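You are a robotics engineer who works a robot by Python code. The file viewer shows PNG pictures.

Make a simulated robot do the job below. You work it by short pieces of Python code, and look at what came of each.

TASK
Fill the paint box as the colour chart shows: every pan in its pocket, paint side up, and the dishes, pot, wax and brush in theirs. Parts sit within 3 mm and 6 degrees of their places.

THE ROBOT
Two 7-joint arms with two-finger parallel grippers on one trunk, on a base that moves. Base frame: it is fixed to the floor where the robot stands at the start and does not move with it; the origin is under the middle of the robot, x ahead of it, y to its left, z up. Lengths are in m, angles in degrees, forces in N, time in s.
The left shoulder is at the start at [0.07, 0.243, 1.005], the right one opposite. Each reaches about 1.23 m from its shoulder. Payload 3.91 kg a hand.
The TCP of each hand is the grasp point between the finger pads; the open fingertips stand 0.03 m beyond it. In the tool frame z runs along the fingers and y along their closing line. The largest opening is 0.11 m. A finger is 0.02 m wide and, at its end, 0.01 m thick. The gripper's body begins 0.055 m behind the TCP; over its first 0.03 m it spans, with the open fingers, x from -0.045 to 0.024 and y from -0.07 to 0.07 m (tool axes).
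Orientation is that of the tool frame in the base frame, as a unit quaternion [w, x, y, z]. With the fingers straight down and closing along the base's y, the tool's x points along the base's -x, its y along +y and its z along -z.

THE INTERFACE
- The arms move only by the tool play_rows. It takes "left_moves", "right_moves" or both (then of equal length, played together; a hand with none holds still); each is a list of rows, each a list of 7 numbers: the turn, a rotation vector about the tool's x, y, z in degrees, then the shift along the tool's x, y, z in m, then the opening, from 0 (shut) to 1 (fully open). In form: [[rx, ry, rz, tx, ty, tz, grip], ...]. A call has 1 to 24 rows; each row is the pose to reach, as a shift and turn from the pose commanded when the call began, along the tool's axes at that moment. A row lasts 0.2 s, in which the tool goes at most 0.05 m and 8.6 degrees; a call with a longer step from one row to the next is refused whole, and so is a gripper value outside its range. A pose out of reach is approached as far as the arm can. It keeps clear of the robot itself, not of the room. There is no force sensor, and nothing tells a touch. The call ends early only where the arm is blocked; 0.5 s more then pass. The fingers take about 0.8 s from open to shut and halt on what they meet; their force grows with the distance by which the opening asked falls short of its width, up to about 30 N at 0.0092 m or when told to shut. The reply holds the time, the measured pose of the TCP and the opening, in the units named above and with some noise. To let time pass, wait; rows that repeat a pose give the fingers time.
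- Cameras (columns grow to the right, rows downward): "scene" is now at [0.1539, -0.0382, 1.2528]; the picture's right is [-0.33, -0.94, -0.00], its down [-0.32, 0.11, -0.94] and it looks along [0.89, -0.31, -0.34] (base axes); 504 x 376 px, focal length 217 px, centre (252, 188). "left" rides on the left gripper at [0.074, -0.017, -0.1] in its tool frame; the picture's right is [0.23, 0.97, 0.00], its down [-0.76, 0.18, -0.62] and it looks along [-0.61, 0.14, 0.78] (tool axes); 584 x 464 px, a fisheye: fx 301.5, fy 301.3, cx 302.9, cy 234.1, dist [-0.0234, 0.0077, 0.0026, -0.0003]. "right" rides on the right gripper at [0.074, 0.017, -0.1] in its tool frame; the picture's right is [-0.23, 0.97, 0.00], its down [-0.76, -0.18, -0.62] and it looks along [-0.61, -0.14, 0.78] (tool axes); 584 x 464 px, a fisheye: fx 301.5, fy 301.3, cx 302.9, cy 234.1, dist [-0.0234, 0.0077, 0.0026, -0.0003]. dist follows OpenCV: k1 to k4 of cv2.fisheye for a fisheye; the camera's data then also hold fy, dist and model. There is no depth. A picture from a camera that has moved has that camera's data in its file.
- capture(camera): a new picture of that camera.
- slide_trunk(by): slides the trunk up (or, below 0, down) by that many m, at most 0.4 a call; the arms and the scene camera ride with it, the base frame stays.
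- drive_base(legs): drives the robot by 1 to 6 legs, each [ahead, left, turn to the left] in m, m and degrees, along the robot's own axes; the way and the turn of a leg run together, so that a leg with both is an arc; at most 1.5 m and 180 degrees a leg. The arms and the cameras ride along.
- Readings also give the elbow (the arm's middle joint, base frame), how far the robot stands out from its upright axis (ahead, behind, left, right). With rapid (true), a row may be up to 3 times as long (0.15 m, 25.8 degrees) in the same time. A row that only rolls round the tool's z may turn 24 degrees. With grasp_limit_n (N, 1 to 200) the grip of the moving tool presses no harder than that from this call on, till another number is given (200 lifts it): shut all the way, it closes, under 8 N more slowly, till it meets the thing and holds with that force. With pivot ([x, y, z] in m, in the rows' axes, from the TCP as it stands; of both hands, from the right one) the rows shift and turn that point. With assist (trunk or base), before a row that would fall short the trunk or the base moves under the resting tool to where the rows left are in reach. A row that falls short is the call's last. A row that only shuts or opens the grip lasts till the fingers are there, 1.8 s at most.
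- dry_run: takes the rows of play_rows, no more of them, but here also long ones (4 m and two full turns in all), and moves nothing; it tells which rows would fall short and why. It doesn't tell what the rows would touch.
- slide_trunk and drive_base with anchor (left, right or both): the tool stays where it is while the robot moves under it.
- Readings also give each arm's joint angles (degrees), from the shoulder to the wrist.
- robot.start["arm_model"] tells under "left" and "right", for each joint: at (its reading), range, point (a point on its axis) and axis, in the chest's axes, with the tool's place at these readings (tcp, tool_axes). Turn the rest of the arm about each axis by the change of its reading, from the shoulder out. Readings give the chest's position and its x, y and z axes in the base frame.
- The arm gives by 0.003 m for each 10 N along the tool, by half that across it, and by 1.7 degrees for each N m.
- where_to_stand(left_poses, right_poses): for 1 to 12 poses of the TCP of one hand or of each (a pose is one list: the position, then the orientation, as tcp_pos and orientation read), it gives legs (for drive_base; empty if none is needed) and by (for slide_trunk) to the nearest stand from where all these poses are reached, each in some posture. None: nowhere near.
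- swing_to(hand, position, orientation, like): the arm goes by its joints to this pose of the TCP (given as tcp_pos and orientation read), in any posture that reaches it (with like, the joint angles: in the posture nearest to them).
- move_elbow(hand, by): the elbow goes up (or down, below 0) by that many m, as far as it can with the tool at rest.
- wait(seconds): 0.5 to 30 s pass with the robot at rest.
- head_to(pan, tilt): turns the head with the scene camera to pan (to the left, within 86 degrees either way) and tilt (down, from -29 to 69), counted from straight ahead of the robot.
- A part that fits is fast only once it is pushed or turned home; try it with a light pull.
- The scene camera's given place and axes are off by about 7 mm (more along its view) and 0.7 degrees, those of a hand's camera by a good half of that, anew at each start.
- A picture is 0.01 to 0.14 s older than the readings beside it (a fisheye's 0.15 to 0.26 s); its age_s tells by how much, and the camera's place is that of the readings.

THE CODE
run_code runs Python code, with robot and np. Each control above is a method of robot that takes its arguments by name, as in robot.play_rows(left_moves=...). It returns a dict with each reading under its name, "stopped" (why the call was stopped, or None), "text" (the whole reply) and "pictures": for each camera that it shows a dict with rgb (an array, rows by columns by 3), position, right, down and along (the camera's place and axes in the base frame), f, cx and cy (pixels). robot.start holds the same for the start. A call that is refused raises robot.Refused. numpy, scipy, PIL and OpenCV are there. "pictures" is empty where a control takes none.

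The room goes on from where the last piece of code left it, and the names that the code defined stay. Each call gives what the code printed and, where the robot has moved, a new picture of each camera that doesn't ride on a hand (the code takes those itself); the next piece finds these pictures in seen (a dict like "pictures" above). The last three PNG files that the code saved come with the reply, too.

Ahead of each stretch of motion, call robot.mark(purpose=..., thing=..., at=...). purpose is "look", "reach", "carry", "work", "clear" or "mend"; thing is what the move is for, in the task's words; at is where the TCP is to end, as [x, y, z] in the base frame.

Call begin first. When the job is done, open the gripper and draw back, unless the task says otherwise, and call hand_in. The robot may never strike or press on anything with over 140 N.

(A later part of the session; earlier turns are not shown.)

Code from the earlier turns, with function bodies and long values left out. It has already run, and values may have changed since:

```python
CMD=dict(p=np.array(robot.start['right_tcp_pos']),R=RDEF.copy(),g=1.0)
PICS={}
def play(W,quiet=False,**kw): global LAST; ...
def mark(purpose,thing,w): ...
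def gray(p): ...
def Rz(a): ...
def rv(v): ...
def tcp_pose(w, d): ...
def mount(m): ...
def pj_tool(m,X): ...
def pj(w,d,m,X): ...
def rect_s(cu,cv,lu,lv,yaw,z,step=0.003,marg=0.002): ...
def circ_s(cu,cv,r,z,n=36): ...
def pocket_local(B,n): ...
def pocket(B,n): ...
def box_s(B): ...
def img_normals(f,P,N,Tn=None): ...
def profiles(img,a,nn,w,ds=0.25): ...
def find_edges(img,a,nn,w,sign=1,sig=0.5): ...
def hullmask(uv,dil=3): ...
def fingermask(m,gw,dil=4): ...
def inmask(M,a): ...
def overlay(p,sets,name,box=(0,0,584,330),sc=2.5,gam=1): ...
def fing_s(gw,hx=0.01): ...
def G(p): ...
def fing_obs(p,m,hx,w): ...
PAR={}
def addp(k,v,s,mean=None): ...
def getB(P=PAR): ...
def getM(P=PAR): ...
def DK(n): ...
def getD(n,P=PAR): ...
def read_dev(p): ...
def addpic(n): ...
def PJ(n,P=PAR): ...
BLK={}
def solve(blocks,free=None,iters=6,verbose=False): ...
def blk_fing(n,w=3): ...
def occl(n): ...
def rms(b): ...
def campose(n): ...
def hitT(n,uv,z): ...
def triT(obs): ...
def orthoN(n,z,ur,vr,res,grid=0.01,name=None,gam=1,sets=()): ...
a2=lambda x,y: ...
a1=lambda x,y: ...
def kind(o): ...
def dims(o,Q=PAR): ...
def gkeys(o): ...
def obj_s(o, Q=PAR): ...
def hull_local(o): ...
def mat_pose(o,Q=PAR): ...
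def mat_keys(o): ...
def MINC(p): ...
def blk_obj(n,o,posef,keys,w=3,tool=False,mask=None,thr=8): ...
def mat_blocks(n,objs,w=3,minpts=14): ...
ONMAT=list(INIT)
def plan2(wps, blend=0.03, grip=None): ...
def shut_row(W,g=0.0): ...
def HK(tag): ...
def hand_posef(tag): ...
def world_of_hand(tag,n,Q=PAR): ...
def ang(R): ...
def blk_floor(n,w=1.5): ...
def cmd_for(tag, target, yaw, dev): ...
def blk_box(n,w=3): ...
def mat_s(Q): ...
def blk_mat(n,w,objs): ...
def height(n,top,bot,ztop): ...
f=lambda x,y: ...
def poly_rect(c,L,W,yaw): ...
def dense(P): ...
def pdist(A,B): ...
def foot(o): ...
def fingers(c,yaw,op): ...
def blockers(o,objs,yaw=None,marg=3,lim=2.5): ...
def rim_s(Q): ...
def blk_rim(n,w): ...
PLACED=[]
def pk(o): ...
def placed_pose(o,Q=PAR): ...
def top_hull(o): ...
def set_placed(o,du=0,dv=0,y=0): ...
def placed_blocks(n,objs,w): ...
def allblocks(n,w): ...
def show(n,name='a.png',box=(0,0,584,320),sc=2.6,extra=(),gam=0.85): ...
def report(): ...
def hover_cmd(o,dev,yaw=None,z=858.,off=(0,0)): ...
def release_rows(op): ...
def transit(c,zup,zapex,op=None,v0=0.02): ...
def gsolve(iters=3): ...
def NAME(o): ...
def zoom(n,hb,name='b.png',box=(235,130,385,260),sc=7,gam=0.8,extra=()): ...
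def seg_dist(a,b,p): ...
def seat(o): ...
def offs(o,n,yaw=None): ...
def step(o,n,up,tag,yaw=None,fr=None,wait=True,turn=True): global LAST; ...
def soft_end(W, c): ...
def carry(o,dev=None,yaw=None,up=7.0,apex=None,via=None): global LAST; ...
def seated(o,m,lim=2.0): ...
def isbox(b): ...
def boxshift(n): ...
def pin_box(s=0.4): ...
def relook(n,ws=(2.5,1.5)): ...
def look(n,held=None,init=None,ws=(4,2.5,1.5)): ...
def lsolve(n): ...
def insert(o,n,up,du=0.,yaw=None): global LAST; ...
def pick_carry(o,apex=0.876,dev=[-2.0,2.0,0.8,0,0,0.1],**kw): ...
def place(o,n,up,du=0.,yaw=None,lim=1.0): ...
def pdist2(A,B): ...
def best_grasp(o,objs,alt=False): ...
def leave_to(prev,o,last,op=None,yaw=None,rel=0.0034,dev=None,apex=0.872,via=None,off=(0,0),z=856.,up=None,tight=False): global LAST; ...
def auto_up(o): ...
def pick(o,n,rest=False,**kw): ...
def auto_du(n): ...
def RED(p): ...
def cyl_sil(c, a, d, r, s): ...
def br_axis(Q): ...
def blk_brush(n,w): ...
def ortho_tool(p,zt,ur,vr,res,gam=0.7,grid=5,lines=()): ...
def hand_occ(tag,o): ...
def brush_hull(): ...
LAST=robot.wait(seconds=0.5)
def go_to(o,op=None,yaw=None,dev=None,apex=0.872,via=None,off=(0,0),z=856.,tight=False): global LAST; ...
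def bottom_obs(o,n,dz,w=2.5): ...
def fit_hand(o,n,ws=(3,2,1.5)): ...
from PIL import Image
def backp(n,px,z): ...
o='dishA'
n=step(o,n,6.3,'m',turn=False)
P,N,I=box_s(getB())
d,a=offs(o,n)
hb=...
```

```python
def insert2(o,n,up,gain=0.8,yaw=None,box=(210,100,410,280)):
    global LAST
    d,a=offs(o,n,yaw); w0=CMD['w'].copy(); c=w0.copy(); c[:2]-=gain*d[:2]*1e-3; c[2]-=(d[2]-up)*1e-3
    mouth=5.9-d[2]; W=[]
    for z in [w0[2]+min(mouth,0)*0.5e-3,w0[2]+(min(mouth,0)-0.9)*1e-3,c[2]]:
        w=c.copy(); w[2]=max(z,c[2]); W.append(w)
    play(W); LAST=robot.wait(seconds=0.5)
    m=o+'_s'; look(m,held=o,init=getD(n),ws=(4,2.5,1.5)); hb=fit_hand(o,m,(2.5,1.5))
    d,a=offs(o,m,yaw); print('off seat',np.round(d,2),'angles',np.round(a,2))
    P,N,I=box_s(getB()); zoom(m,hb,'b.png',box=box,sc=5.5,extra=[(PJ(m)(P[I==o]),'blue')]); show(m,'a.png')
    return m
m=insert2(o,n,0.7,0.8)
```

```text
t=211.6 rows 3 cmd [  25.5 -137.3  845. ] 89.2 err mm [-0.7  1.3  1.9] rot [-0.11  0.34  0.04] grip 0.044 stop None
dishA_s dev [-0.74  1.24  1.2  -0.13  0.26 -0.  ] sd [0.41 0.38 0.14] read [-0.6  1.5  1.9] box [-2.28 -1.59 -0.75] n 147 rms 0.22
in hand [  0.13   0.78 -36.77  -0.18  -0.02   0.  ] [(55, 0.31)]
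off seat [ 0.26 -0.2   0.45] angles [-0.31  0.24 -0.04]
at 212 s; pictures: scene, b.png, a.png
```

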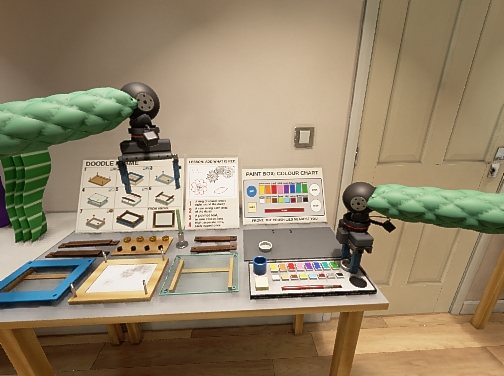

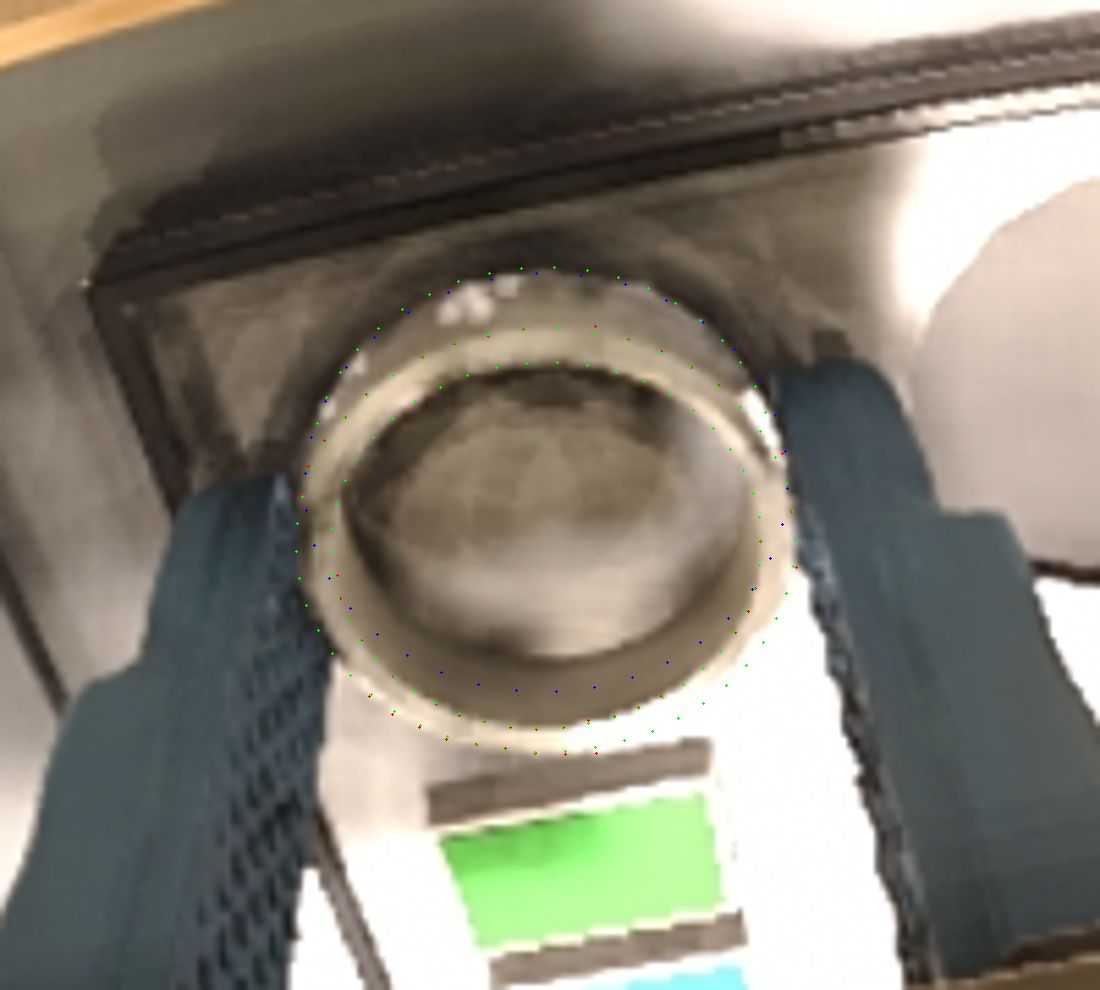

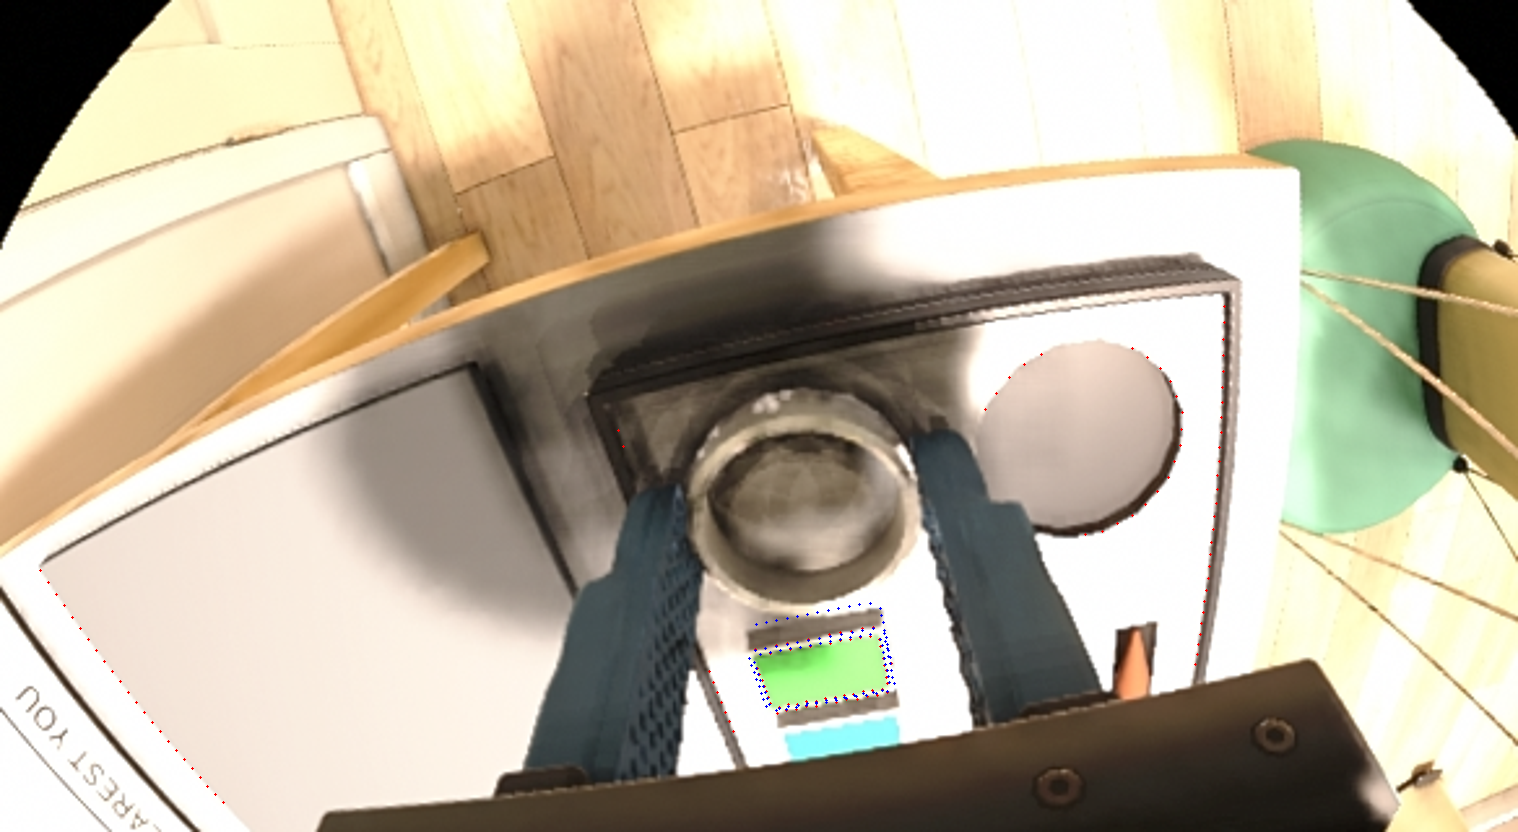

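```python
n=leave_to('dishA','dishB',m,up=0.7,rel=0.004,op=0.053,yaw=-90.7,dev=[-1.6,2.0,0.5,0,0,0.1],apex=0.874,z=860.,tight=True)
overlay(PICS[n],[(b['e'],'red') for b in BLK[n]]+[(b['pts'](),'blue') for b in BLK[n] if 'pts' in b],'b.png',box=(220,100,400,260),sc=6,gam=1.3)
```

```text
released at 0.0476
t=216.1 rows 16 cmd [142.9  99.4 859.5] -0.8 err mm [-1.5  1.7  1. ] rot [0.   0.   0.12] grip 0.0528 stop None
dishB_h dev [-1.58  2.49  0.61  0.06 -0.11  0.15] sd [0.1  0.06 0.12] read [-1.3  2.1  0.7] box [-1.92 -1.37 -0.73] n 476 rms 0.22
dishB [141.29 101.43   2.01 807.29] [('dishB', (62, 0.28))]
at 217 s; pictures: scene, a.png, b.png
```

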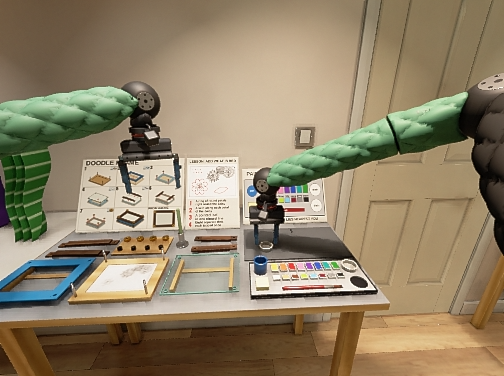

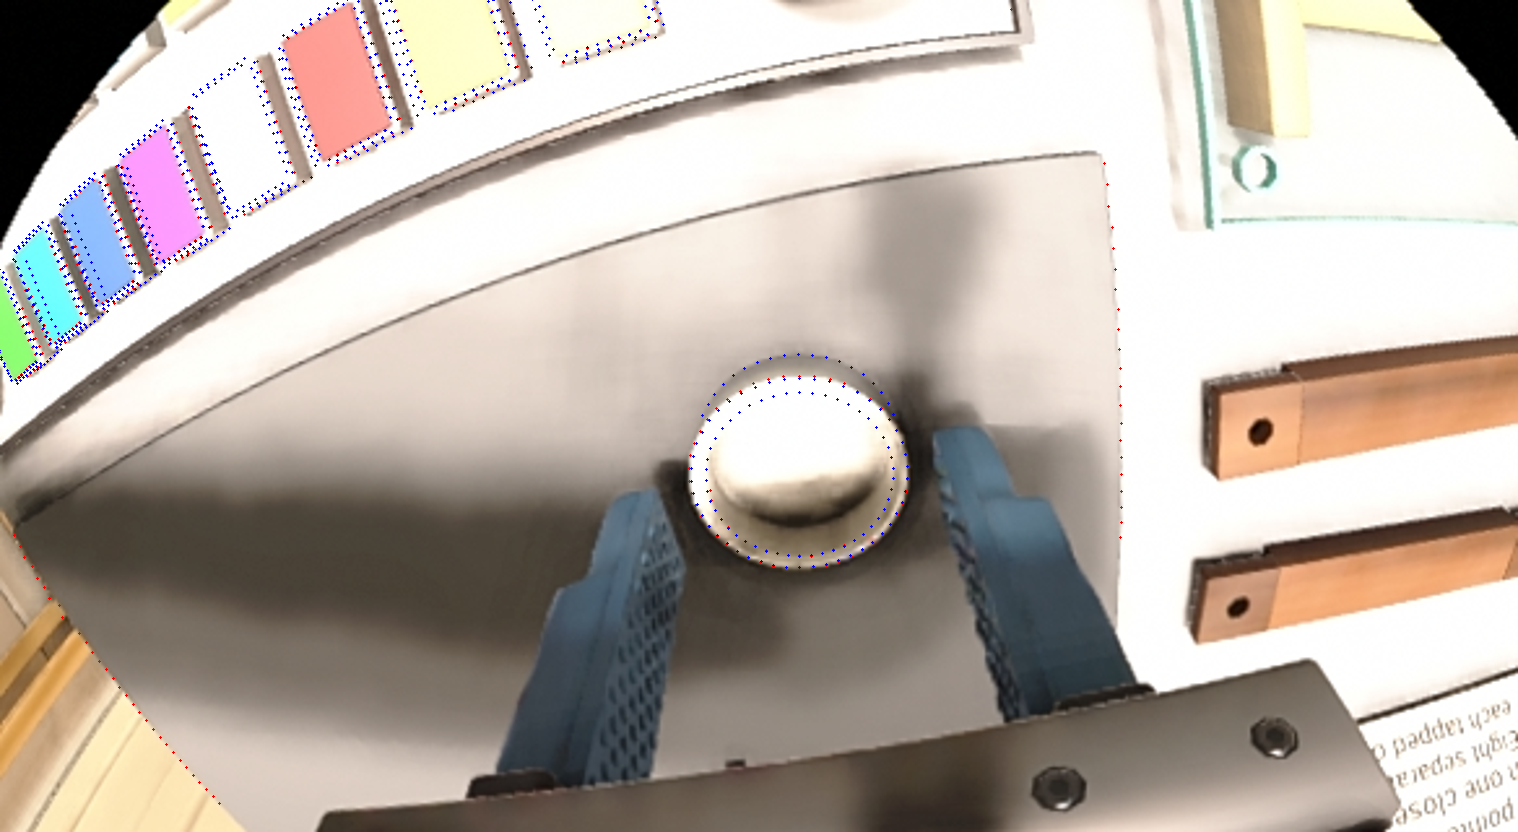

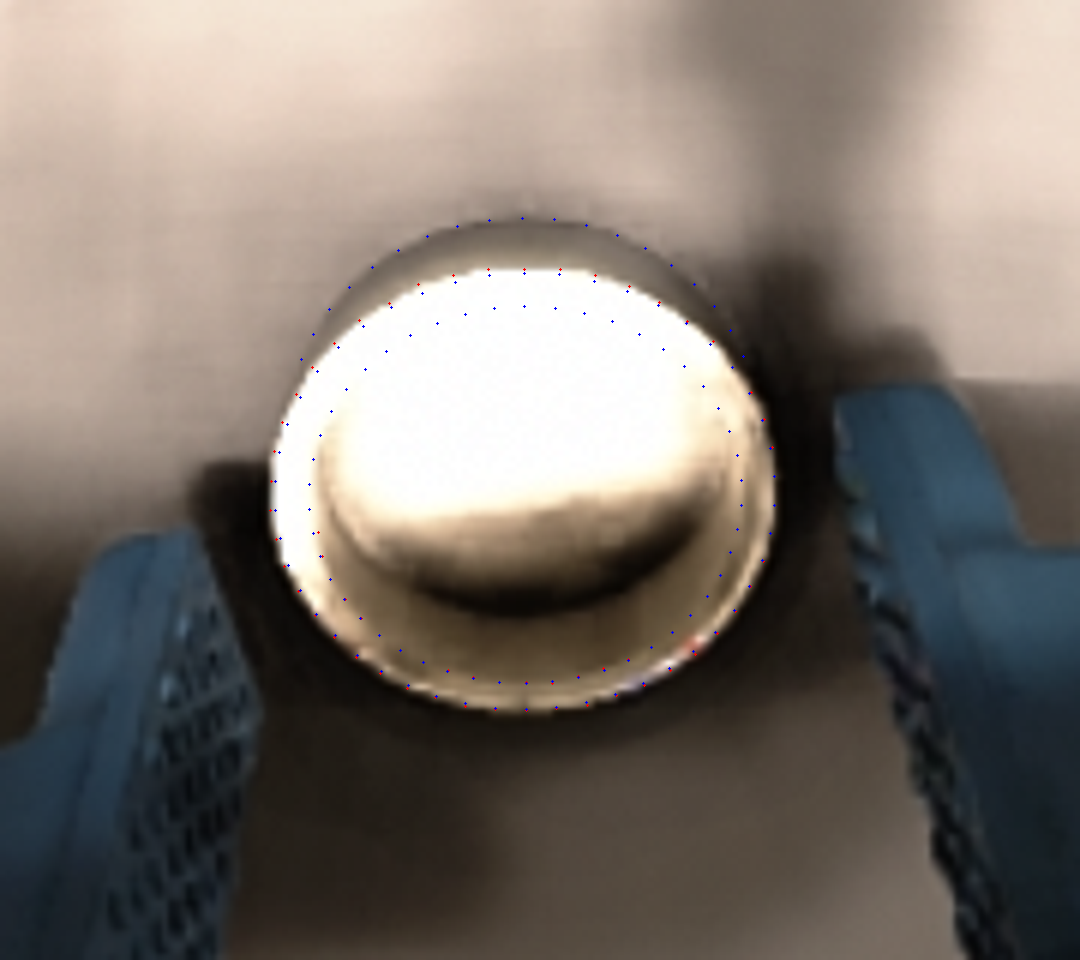

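```python
o='dishB'
hb=pick(o,o+'_h',rest=True,z=844.4,yaw=-90.7)
addp(o+'.h5',0,0.01); addp(o+'.h0',0.15,0.25); hb=fit_hand(o,o+'_g')
zoom(o+'_g',hb,'c.png',box=(210,100,410,280),sc=5.5)
assert abs(LAST['right_grip_width']-0.0441)<0.0012
PAR['Bu'],PAR['Bv'],PAR['Byaw']=-2.4,-1.65,-0.7
YW=PAR['Byaw']-90
n=carry(o,dev=[-1.5,1.9,0.8,0,0,0.1],yaw=YW,up=7.3,apex=0.875)
hb=fit_hand(o,n,(2,1.5)); P,N,I=box_s(getB()); zoom(n,hb,'b.png',box=(210,100,410,280),sc=5.5,extra=[(PJ(n)(P[I==o]),'blue')])
print(offs(o,n,YW))
```

```text
correction mm [ -0.02  -0.49 -15.71] deg -0.05
t=218.6 rows 4 cmd [142.9  98.9 843.8] -0.9 err mm [-0.6  2.4  1.6] rot [0.13 0.1  0.3 ] grip 0.0445 stop None
dishB_g dev [-0.99  2.25  0.65  0.14  0.11  0.29] sd [0.42 0.23 0.29] read [-0.2  2.4  1.8] box [-1.71 -1.18 -0.73] n 316 rms 0.22
in hand [  0.02  -0.32 -37.17   0.26   0.03   0.  ] [(51, 0.24)]
TCP z at grasp 844.44
in hand [  0.04  -0.32 -37.18   0.27  -0.01   0.  ] [(51, 0.23)]
t=221.3 rows 12 cmd [ -31.9 -136.3  852.7] -0.8 err mm [-0.8  1.3  1.5] rot [0.24 0.08 0.12] grip 0.0445 stop None
dishB_p dev [-0.51  1.45  1.11  0.06  0.2   0.26] sd [0.41 0.38 0.26] read [-0.1  1.7 -0.9] box [-2.29 -1.58 -0.7 ] n 376 rms 0.21
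in hand [  0.03  -0.29 -37.15   0.05  -0.21   0.  ] [(35, 0.34)]
off seat [ 0.78 -0.46  7.63] angles [-0.15  0.15  0.16]
in hand [  0.03  -0.29 -37.15   0.05  -0.21   0.  ] [(35, 0.35)]
(array([ 0.7782, -0.4636,  7.6331]), array([-0.1513,  0.1553,  0.1616]))
at 222 s; pictures: scene, c.png, a.png, b.png
```

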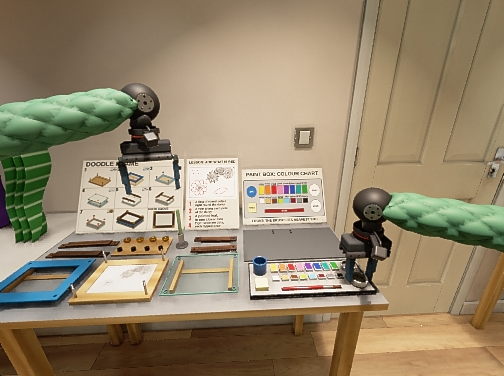

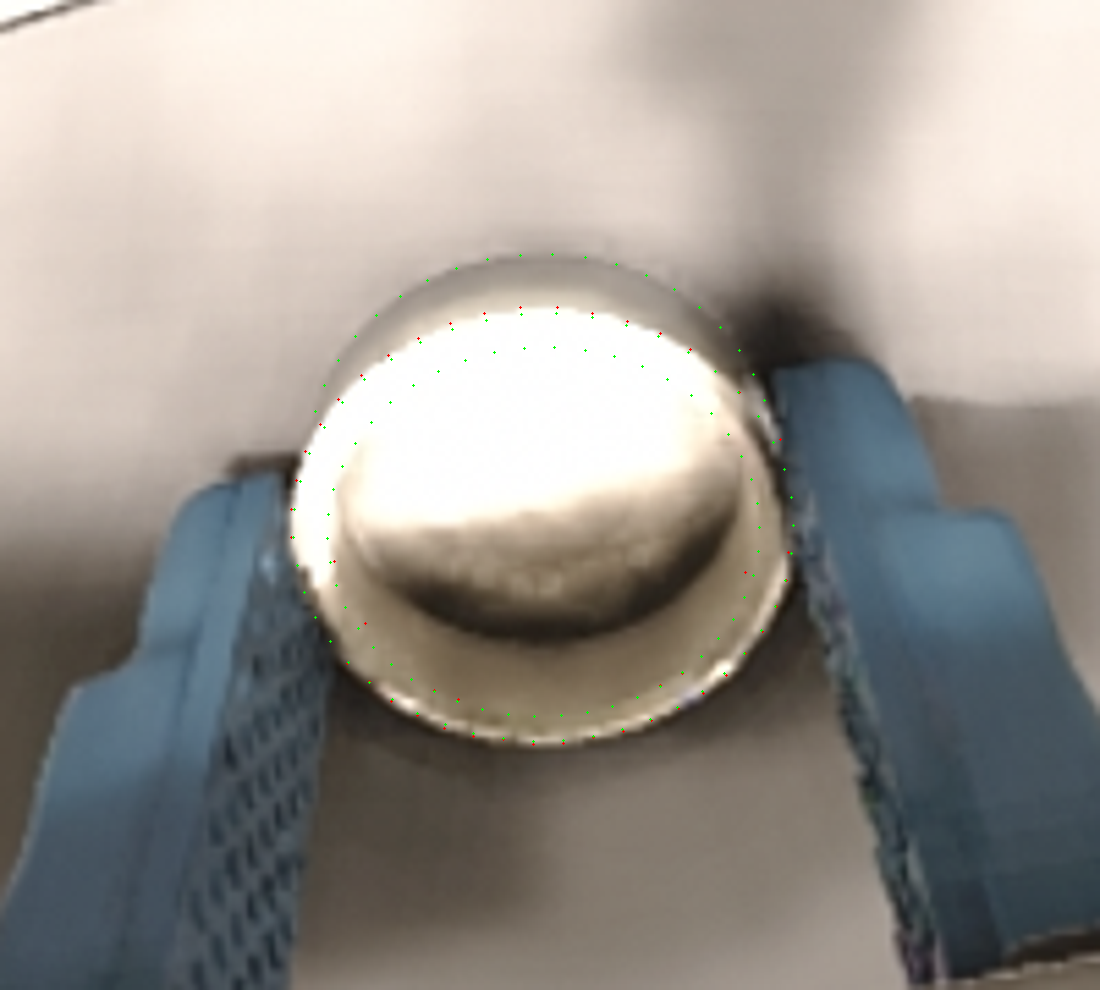

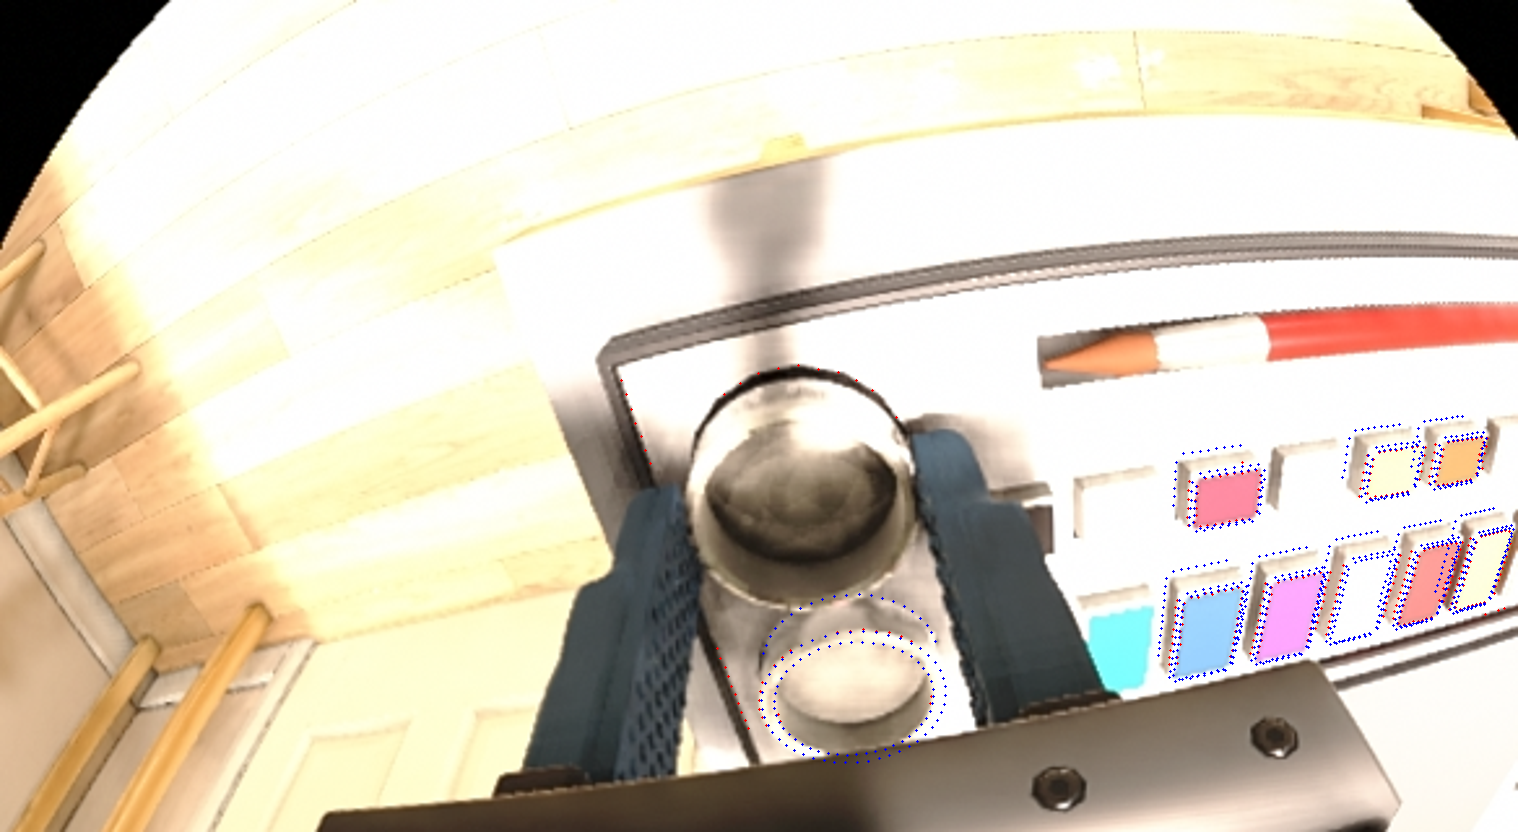

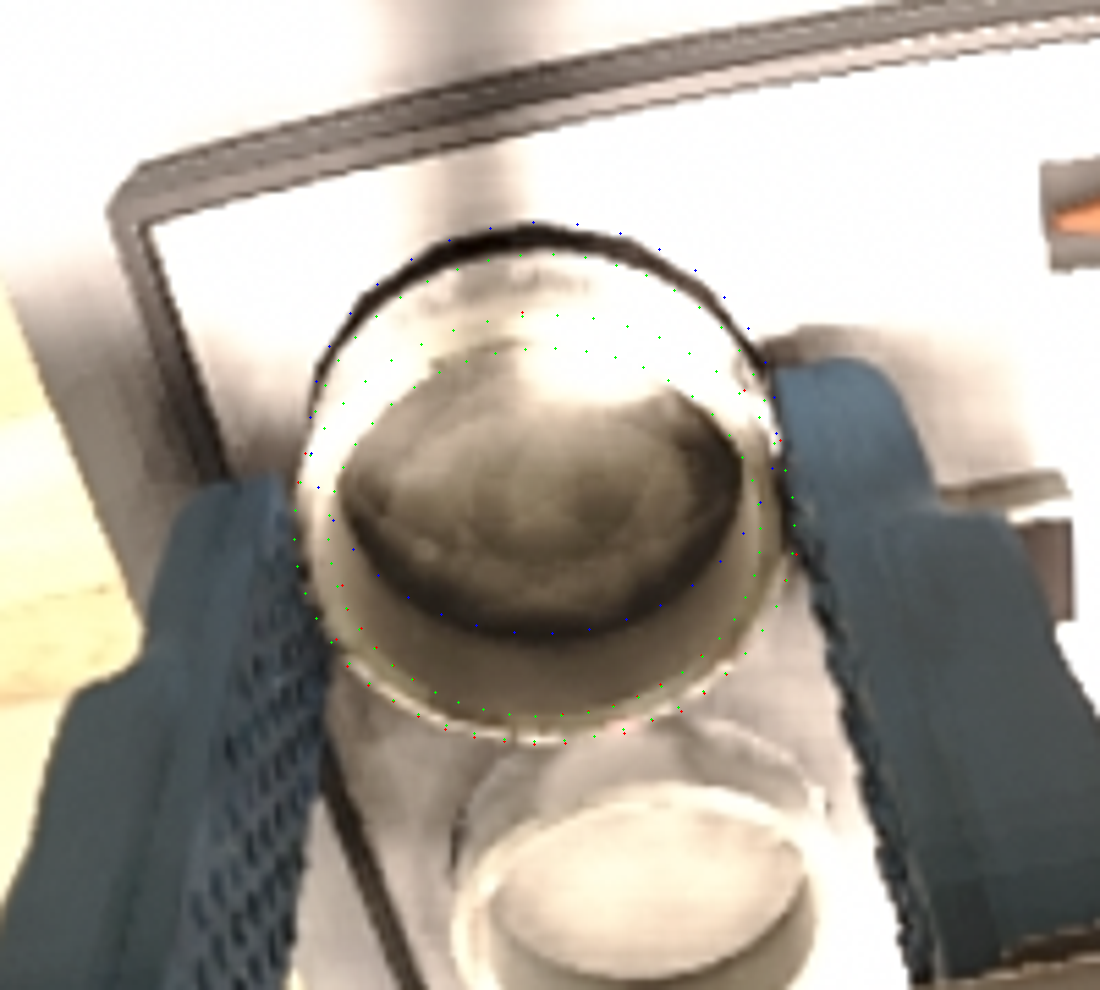

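```python
d,a=offs(o,n,YW); w0=CMD['w'].copy(); c=w0.copy(); c[:2]-=0.8*d[:2]*1e-3; c[2]-=(d[2]-6.2)*1e-3
w1=c.copy(); w1[2]=(w0[2]+c[2])/2
play([w1,c]); LAST=robot.wait(seconds=0.5)
n2=o+'_m'; look(n2,held=o,init=getD(n),ws=(3,2,1.5)); hb=fit_hand(o,n2,(2,1.5)); n=n2
d,a=offs(o,n,YW); print('off seat',np.round(d,2),np.round(a,2))
P,N,I=box_s(getB()); zoom(n,hb,'c.png',box=(210,100,410,280),sc=5.5,extra=[(PJ(n)(P[I==o]),'blue')])
if np.hypot(*d[:2])<0.9: m=insert2(o,n,0.7,0.8,yaw=YW)
```

```text
t=222.4 rows 2 cmd [ -32.5 -136.   851.3] -0.8 err mm [-0.3  1.1  1. ] rot [ 0.11 -0.02  0.25] grip 0.0445 stop None
dishB_m dev [-0.77  1.47  0.93  0.05  0.23  0.24] sd [0.45 0.38 0.28] read [-0.2  1.5  0.9] box [-2.15 -1.57 -0.66] n 362 rms 0.18
in hand [  0.02  -0.34 -37.15   0.07  -0.24  -0.  ] [(42, 0.31)]
off seat [-0.4  -0.07  6.03] [-0.19  0.17  0.14]
t=223.9 rows 3 cmd [ -32.2 -135.9  845.9] -0.8 err mm [-0.7  1.4  1.4] rot [ 0.11 -0.02  0.12] grip 0.0445 stop None
dishB_s dev [-0.99  1.63  1.33 -0.06  0.32  0.22] sd [0.46 0.38 0.28] read [-0.3  1.7  1.8] box [-1.99 -1.54 -0.68] n 320 rms 0.19
in hand [  0.09  -0.21 -37.17   0.36  -0.03   0.  ] [(49, 0.37)]
off seat [-0.34 -0.03  1.08] angles [-0.09 -0.05  0.12]
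at 224 s; pictures: scene, c.png, b.png, a.png
```

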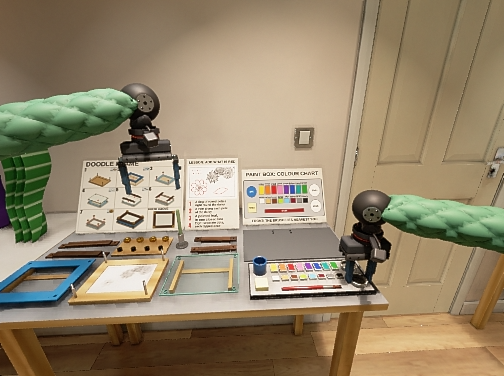

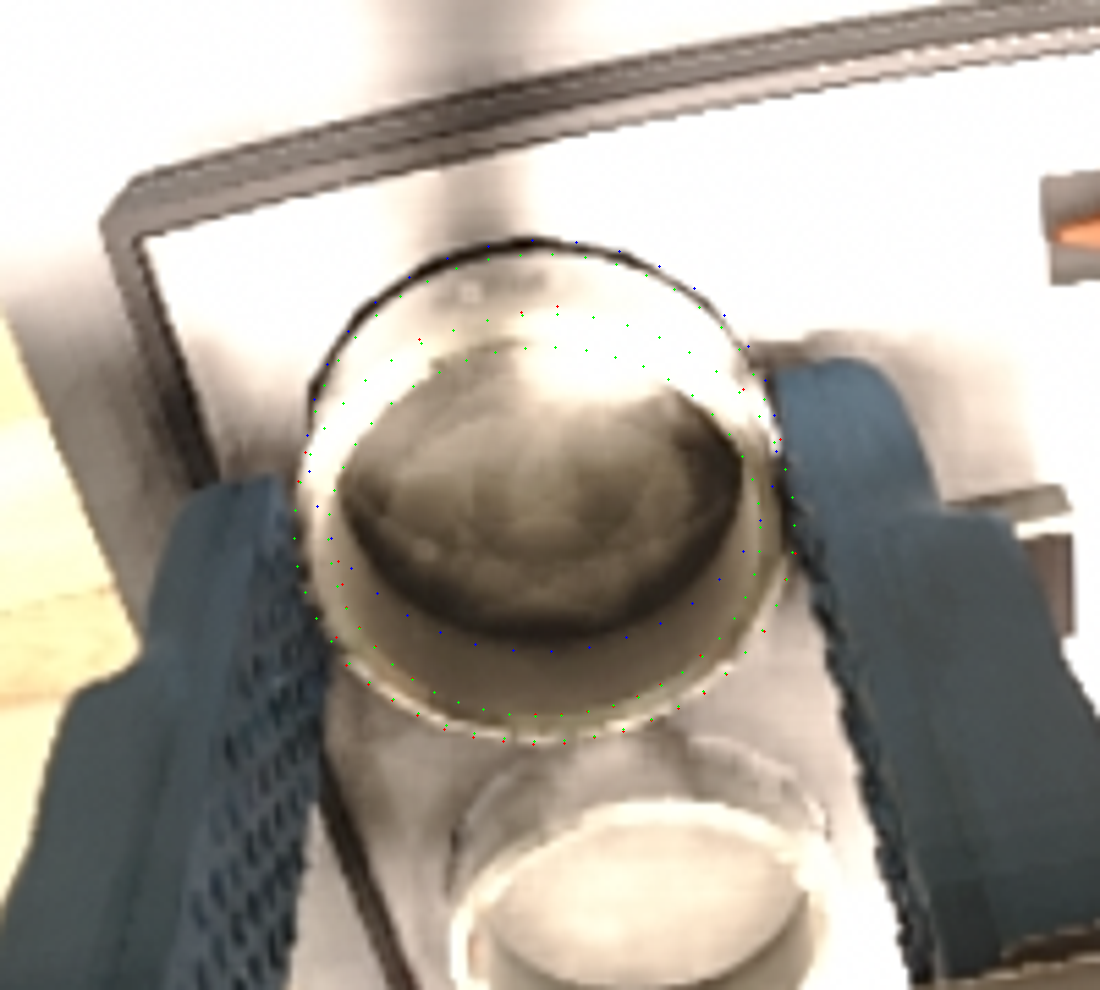

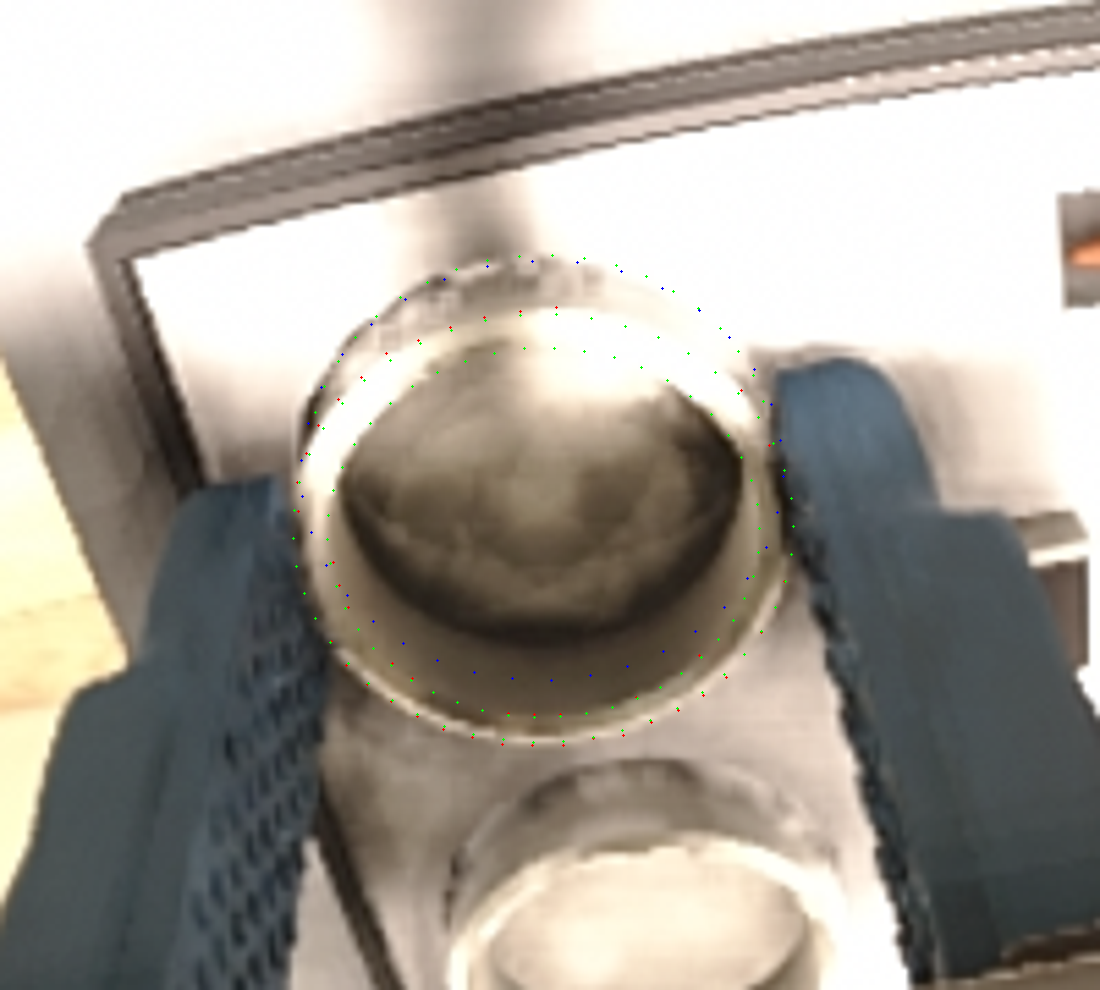

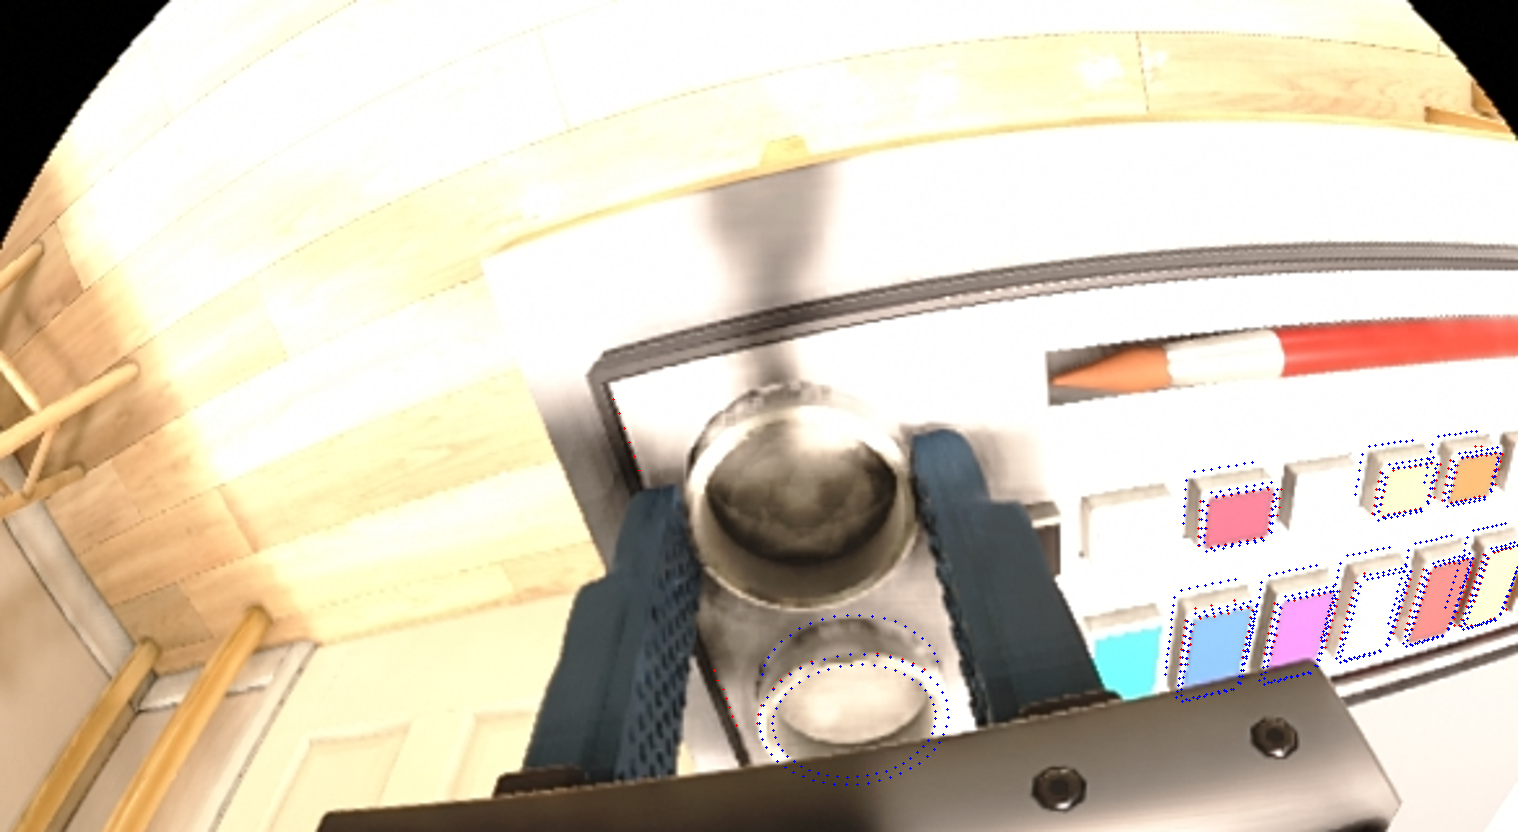

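```python
d,a=offs(o,m,YW); set_placed(o,np.clip(d[0],-.5,.5),np.clip(d[1],-.5,.5),0)
w=CMD['w'].copy(); w[4]=LAST['right_grip_width']+0.004
end=np.array([-0.085,-0.09,0.975])
mark('clear',NAME(o),end); r=play([w],quiet=True); print('released at',r['right_grip_width'])
W=plan2([(w[0],w[1],0.89,w[3],0,0.025),(end[0],end[1],end[2],w[3],0,0.04)],blend=[0.02])
i=np.argmax(W[:,2]>0.862); W[i+1:,4]=0.11
print(np.round(W,3))
play(W); LAST=robot.wait(seconds=0.5)
n='final'; look(n); show(n,'a.png',gam=1.3)
Image.fromarray(PICS[n]['rgb']).resize((1460,1160),Image.BICUBIC).save('b.png')
```

```text
released at 0.0482
[[-0.032 -0.136  0.862 -0.8    0.048]
 [-0.034 -0.134  0.886 -0.8    0.048]
 [-0.047 -0.123  0.914 -0.8    0.11 ]
 [-0.064 -0.108  0.942 -0.8    0.11 ]
 [-0.079 -0.095  0.965 -0.8    0.11 ]
 [-0.085 -0.09   0.975 -0.8    0.11 ]]
t=227.8 rows 6 cmd [-85. -90. 975.] -0.8 err mm [-0.6  1.4  0.6] rot [ 0.11 -0.02  0.25] grip 0.1097 stop None
final dev [-1.57  2.09  1.37  0.03 -0.09  0.32] sd [0.46 0.43 0.3 ] read [-0.8  1.6  0.9] box [-1.79 -1.23 -0.61] n 586 rms 0.31
at 228 s; pictures: scene, a.png, b.png
```

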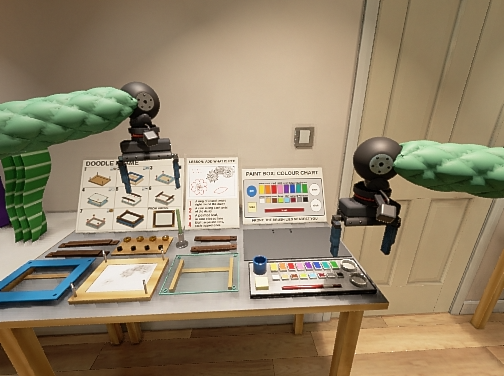

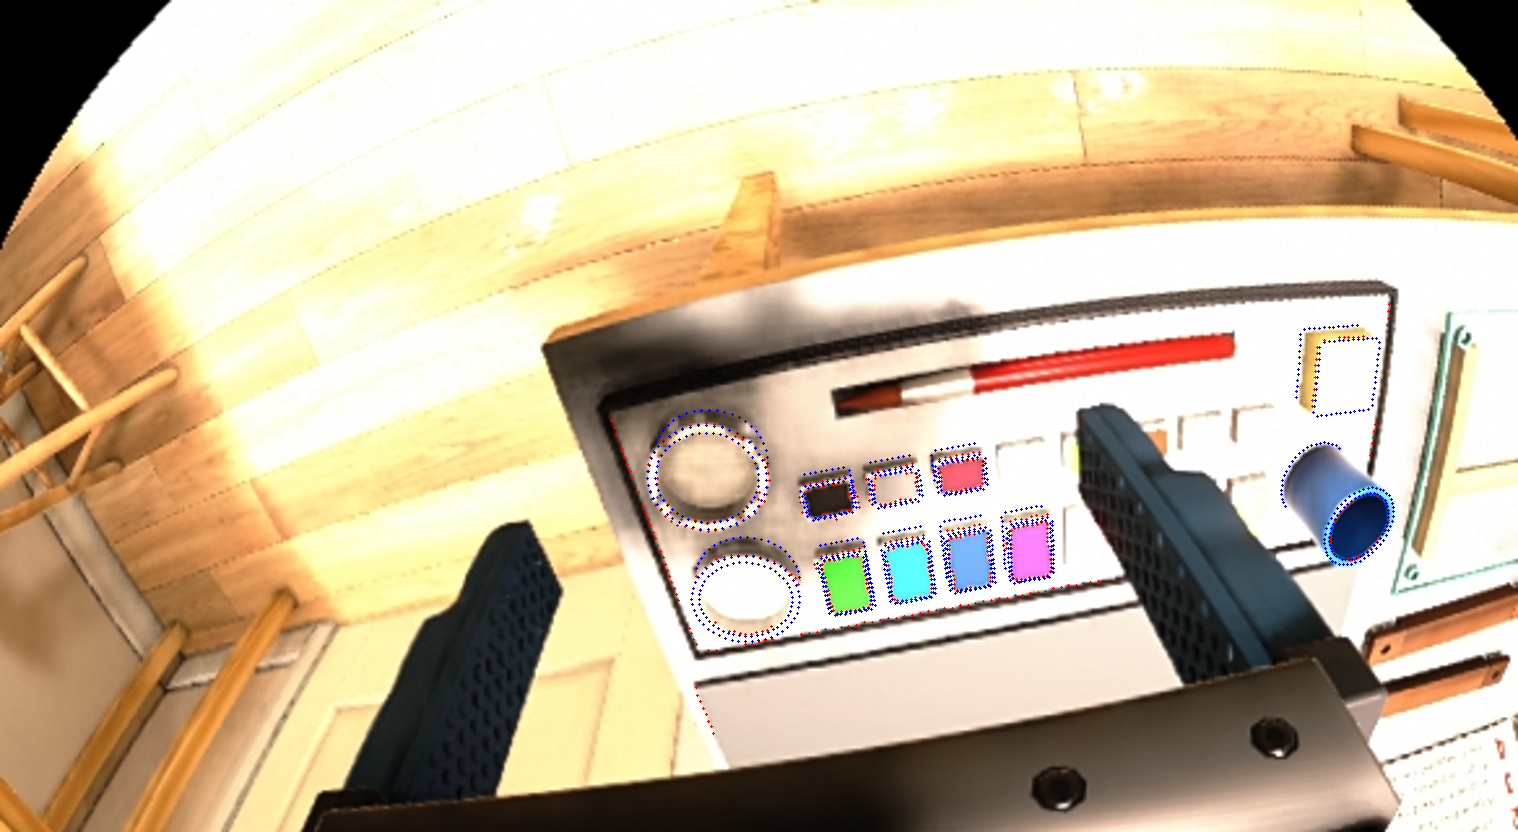

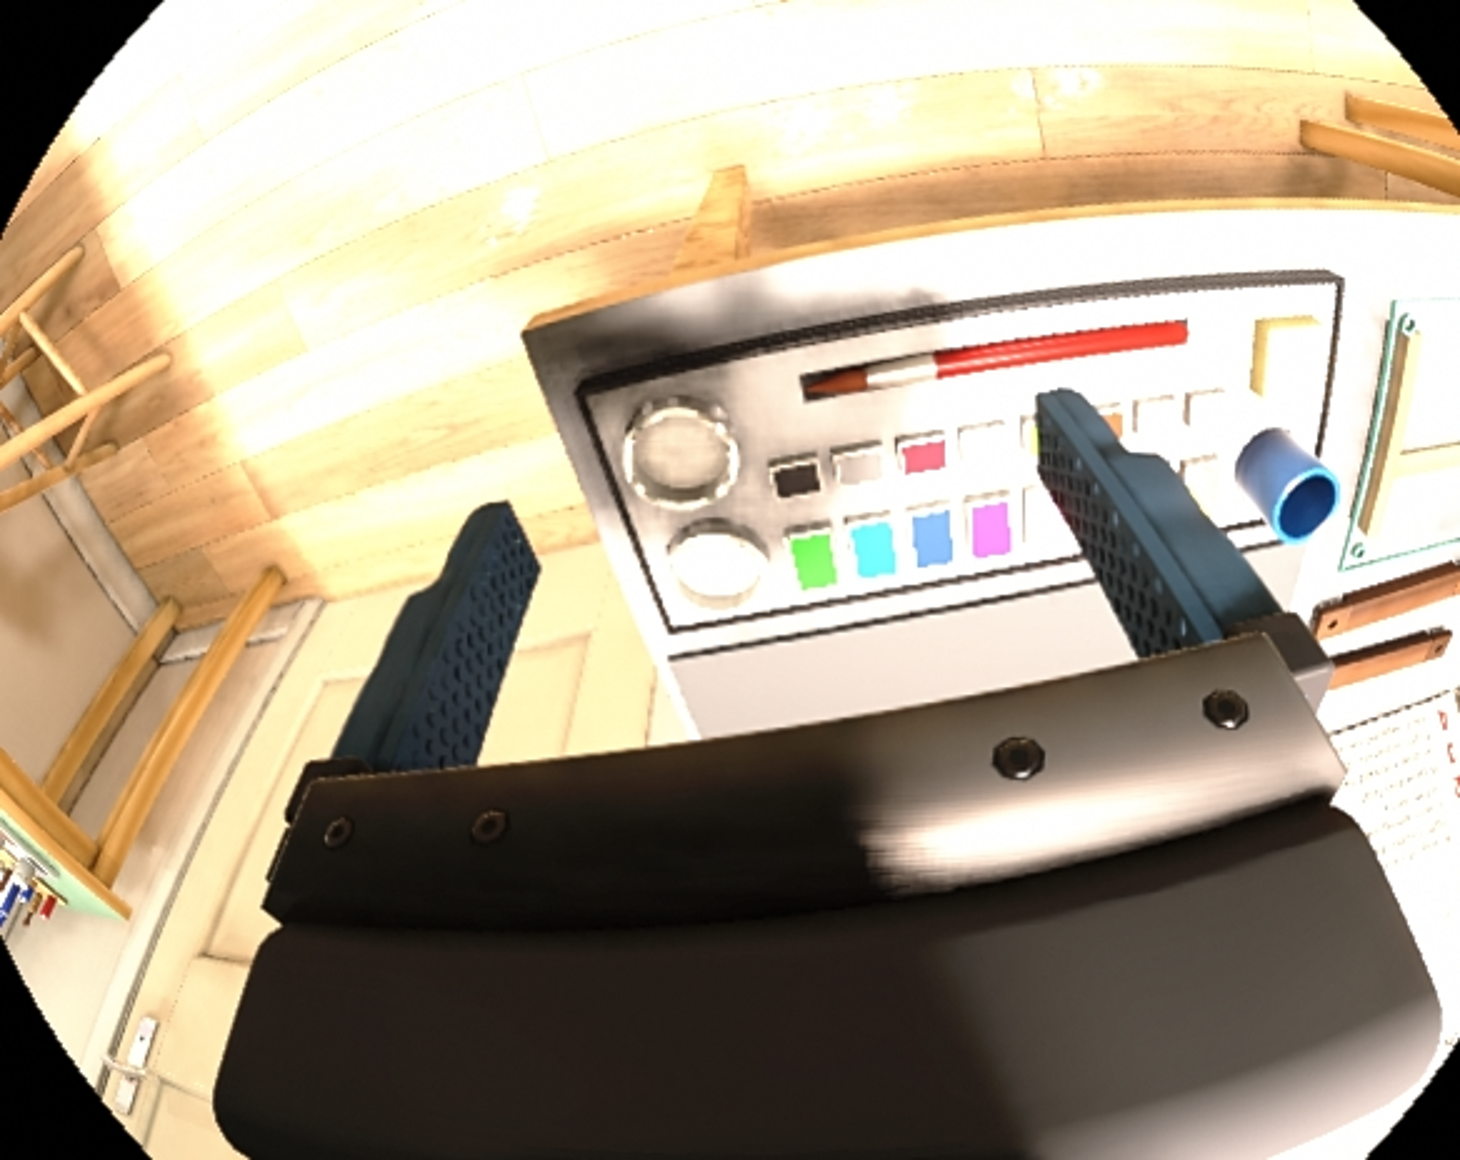

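```python
ims=[robot.capture(camera='scene')['pictures']['scene']['rgb'].astype(float) for _ in range(6)]
av=np.mean(ims,0).astype(np.uint8)
Image.fromarray(av[160:305,235:390]).resize((1395,1305),Image.LANCZOS).save('a.png')
L=robot.capture(camera='left')['pictures']['left']['rgb']
Image.fromarray(L).resize((1168,928),Image.BICUBIC).save('b.png')
s0=robot.start['pictures']['scene']['rgb']
Image.fromarray(np.vstack([s0[140:320,0:400],av[140:320,0:400]])).resize((1400,1260),Image.LANCZOS).save('c.png')
for o in PLACED:
    try: print(o,[k.split('.')[1]+' %.2f'%PAR[k] for k in pk(o)])
    except Exception as e: print(o,e)
print(len(PLACED),ONMAT)
```

```text
pot ['pu 0.36', 'pv 0.85', 'py 0.00', 'pz 0.02']
ochre ['pu 0.15', 'pv 0.15', 'py 0.44', 'pz 0.09']
yellow ['pu 0.18', 'pv 0.12', 'py -0.12', 'pz -0.01']
orange ['pu -0.05', 'pv -0.14', 'py 0.34', 'pz 0.01']
red ['pu 0.14', 'pv 0.24', 'py 0.84', 'pz 0.06']
pink ['pu -0.45', 'pv -0.15', 'py -0.03', 'pz -0.07']
wine ['pu -0.05', 'pv -0.07', 'py -0.56', 'pz -0.01']
lime ['pu 0.08', 'pv 0.00', 'py 0.25', 'pz 0.01']
brown ['pu -0.05', 'pv -0.38', 'py 0.35', 'pz -0.03']
sky ['pu 0.01', 'pv -0.22', 'py -0.03', 'pz 0.00']
wax ['pu -0.61', 'pv 0.59', 'py 0.22', 'pz 0.01']
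blue ['pu -0.07', 'pv -0.57', 'py 0.08', 'pz -0.02']
purple ['pu 0.54', 'pv -0.30', 'py -0.15', 'pz 0.02']
teal ['pu 0.05', 'pv -0.38', 'py -0.34', 'pz 0.00']
brush 'brush.pu'
white ['pu 0.49', 'pv 0.26', 'py 0.00', 'pz 0.00']
green ['pu 0.57', 'pv -0.82', 'py -0.07', 'pz 0.03']
grey ['pu 0.11', 'pv -0.19', 'py -0.33', 'pz -0.01']
black ['pu -0.03', 'pv -0.28', 'py -0.02', 'pz 0.01']
dishA ['pu 0.85', 'pv -0.59', 'py 0.00', 'pz 0.02']
dishB ['pu 0.24', 'pv -0.25', 'py 0.03', 'pz -0.09']
21 []
at 228 s; pictures: a.png, b.png, c.png
```

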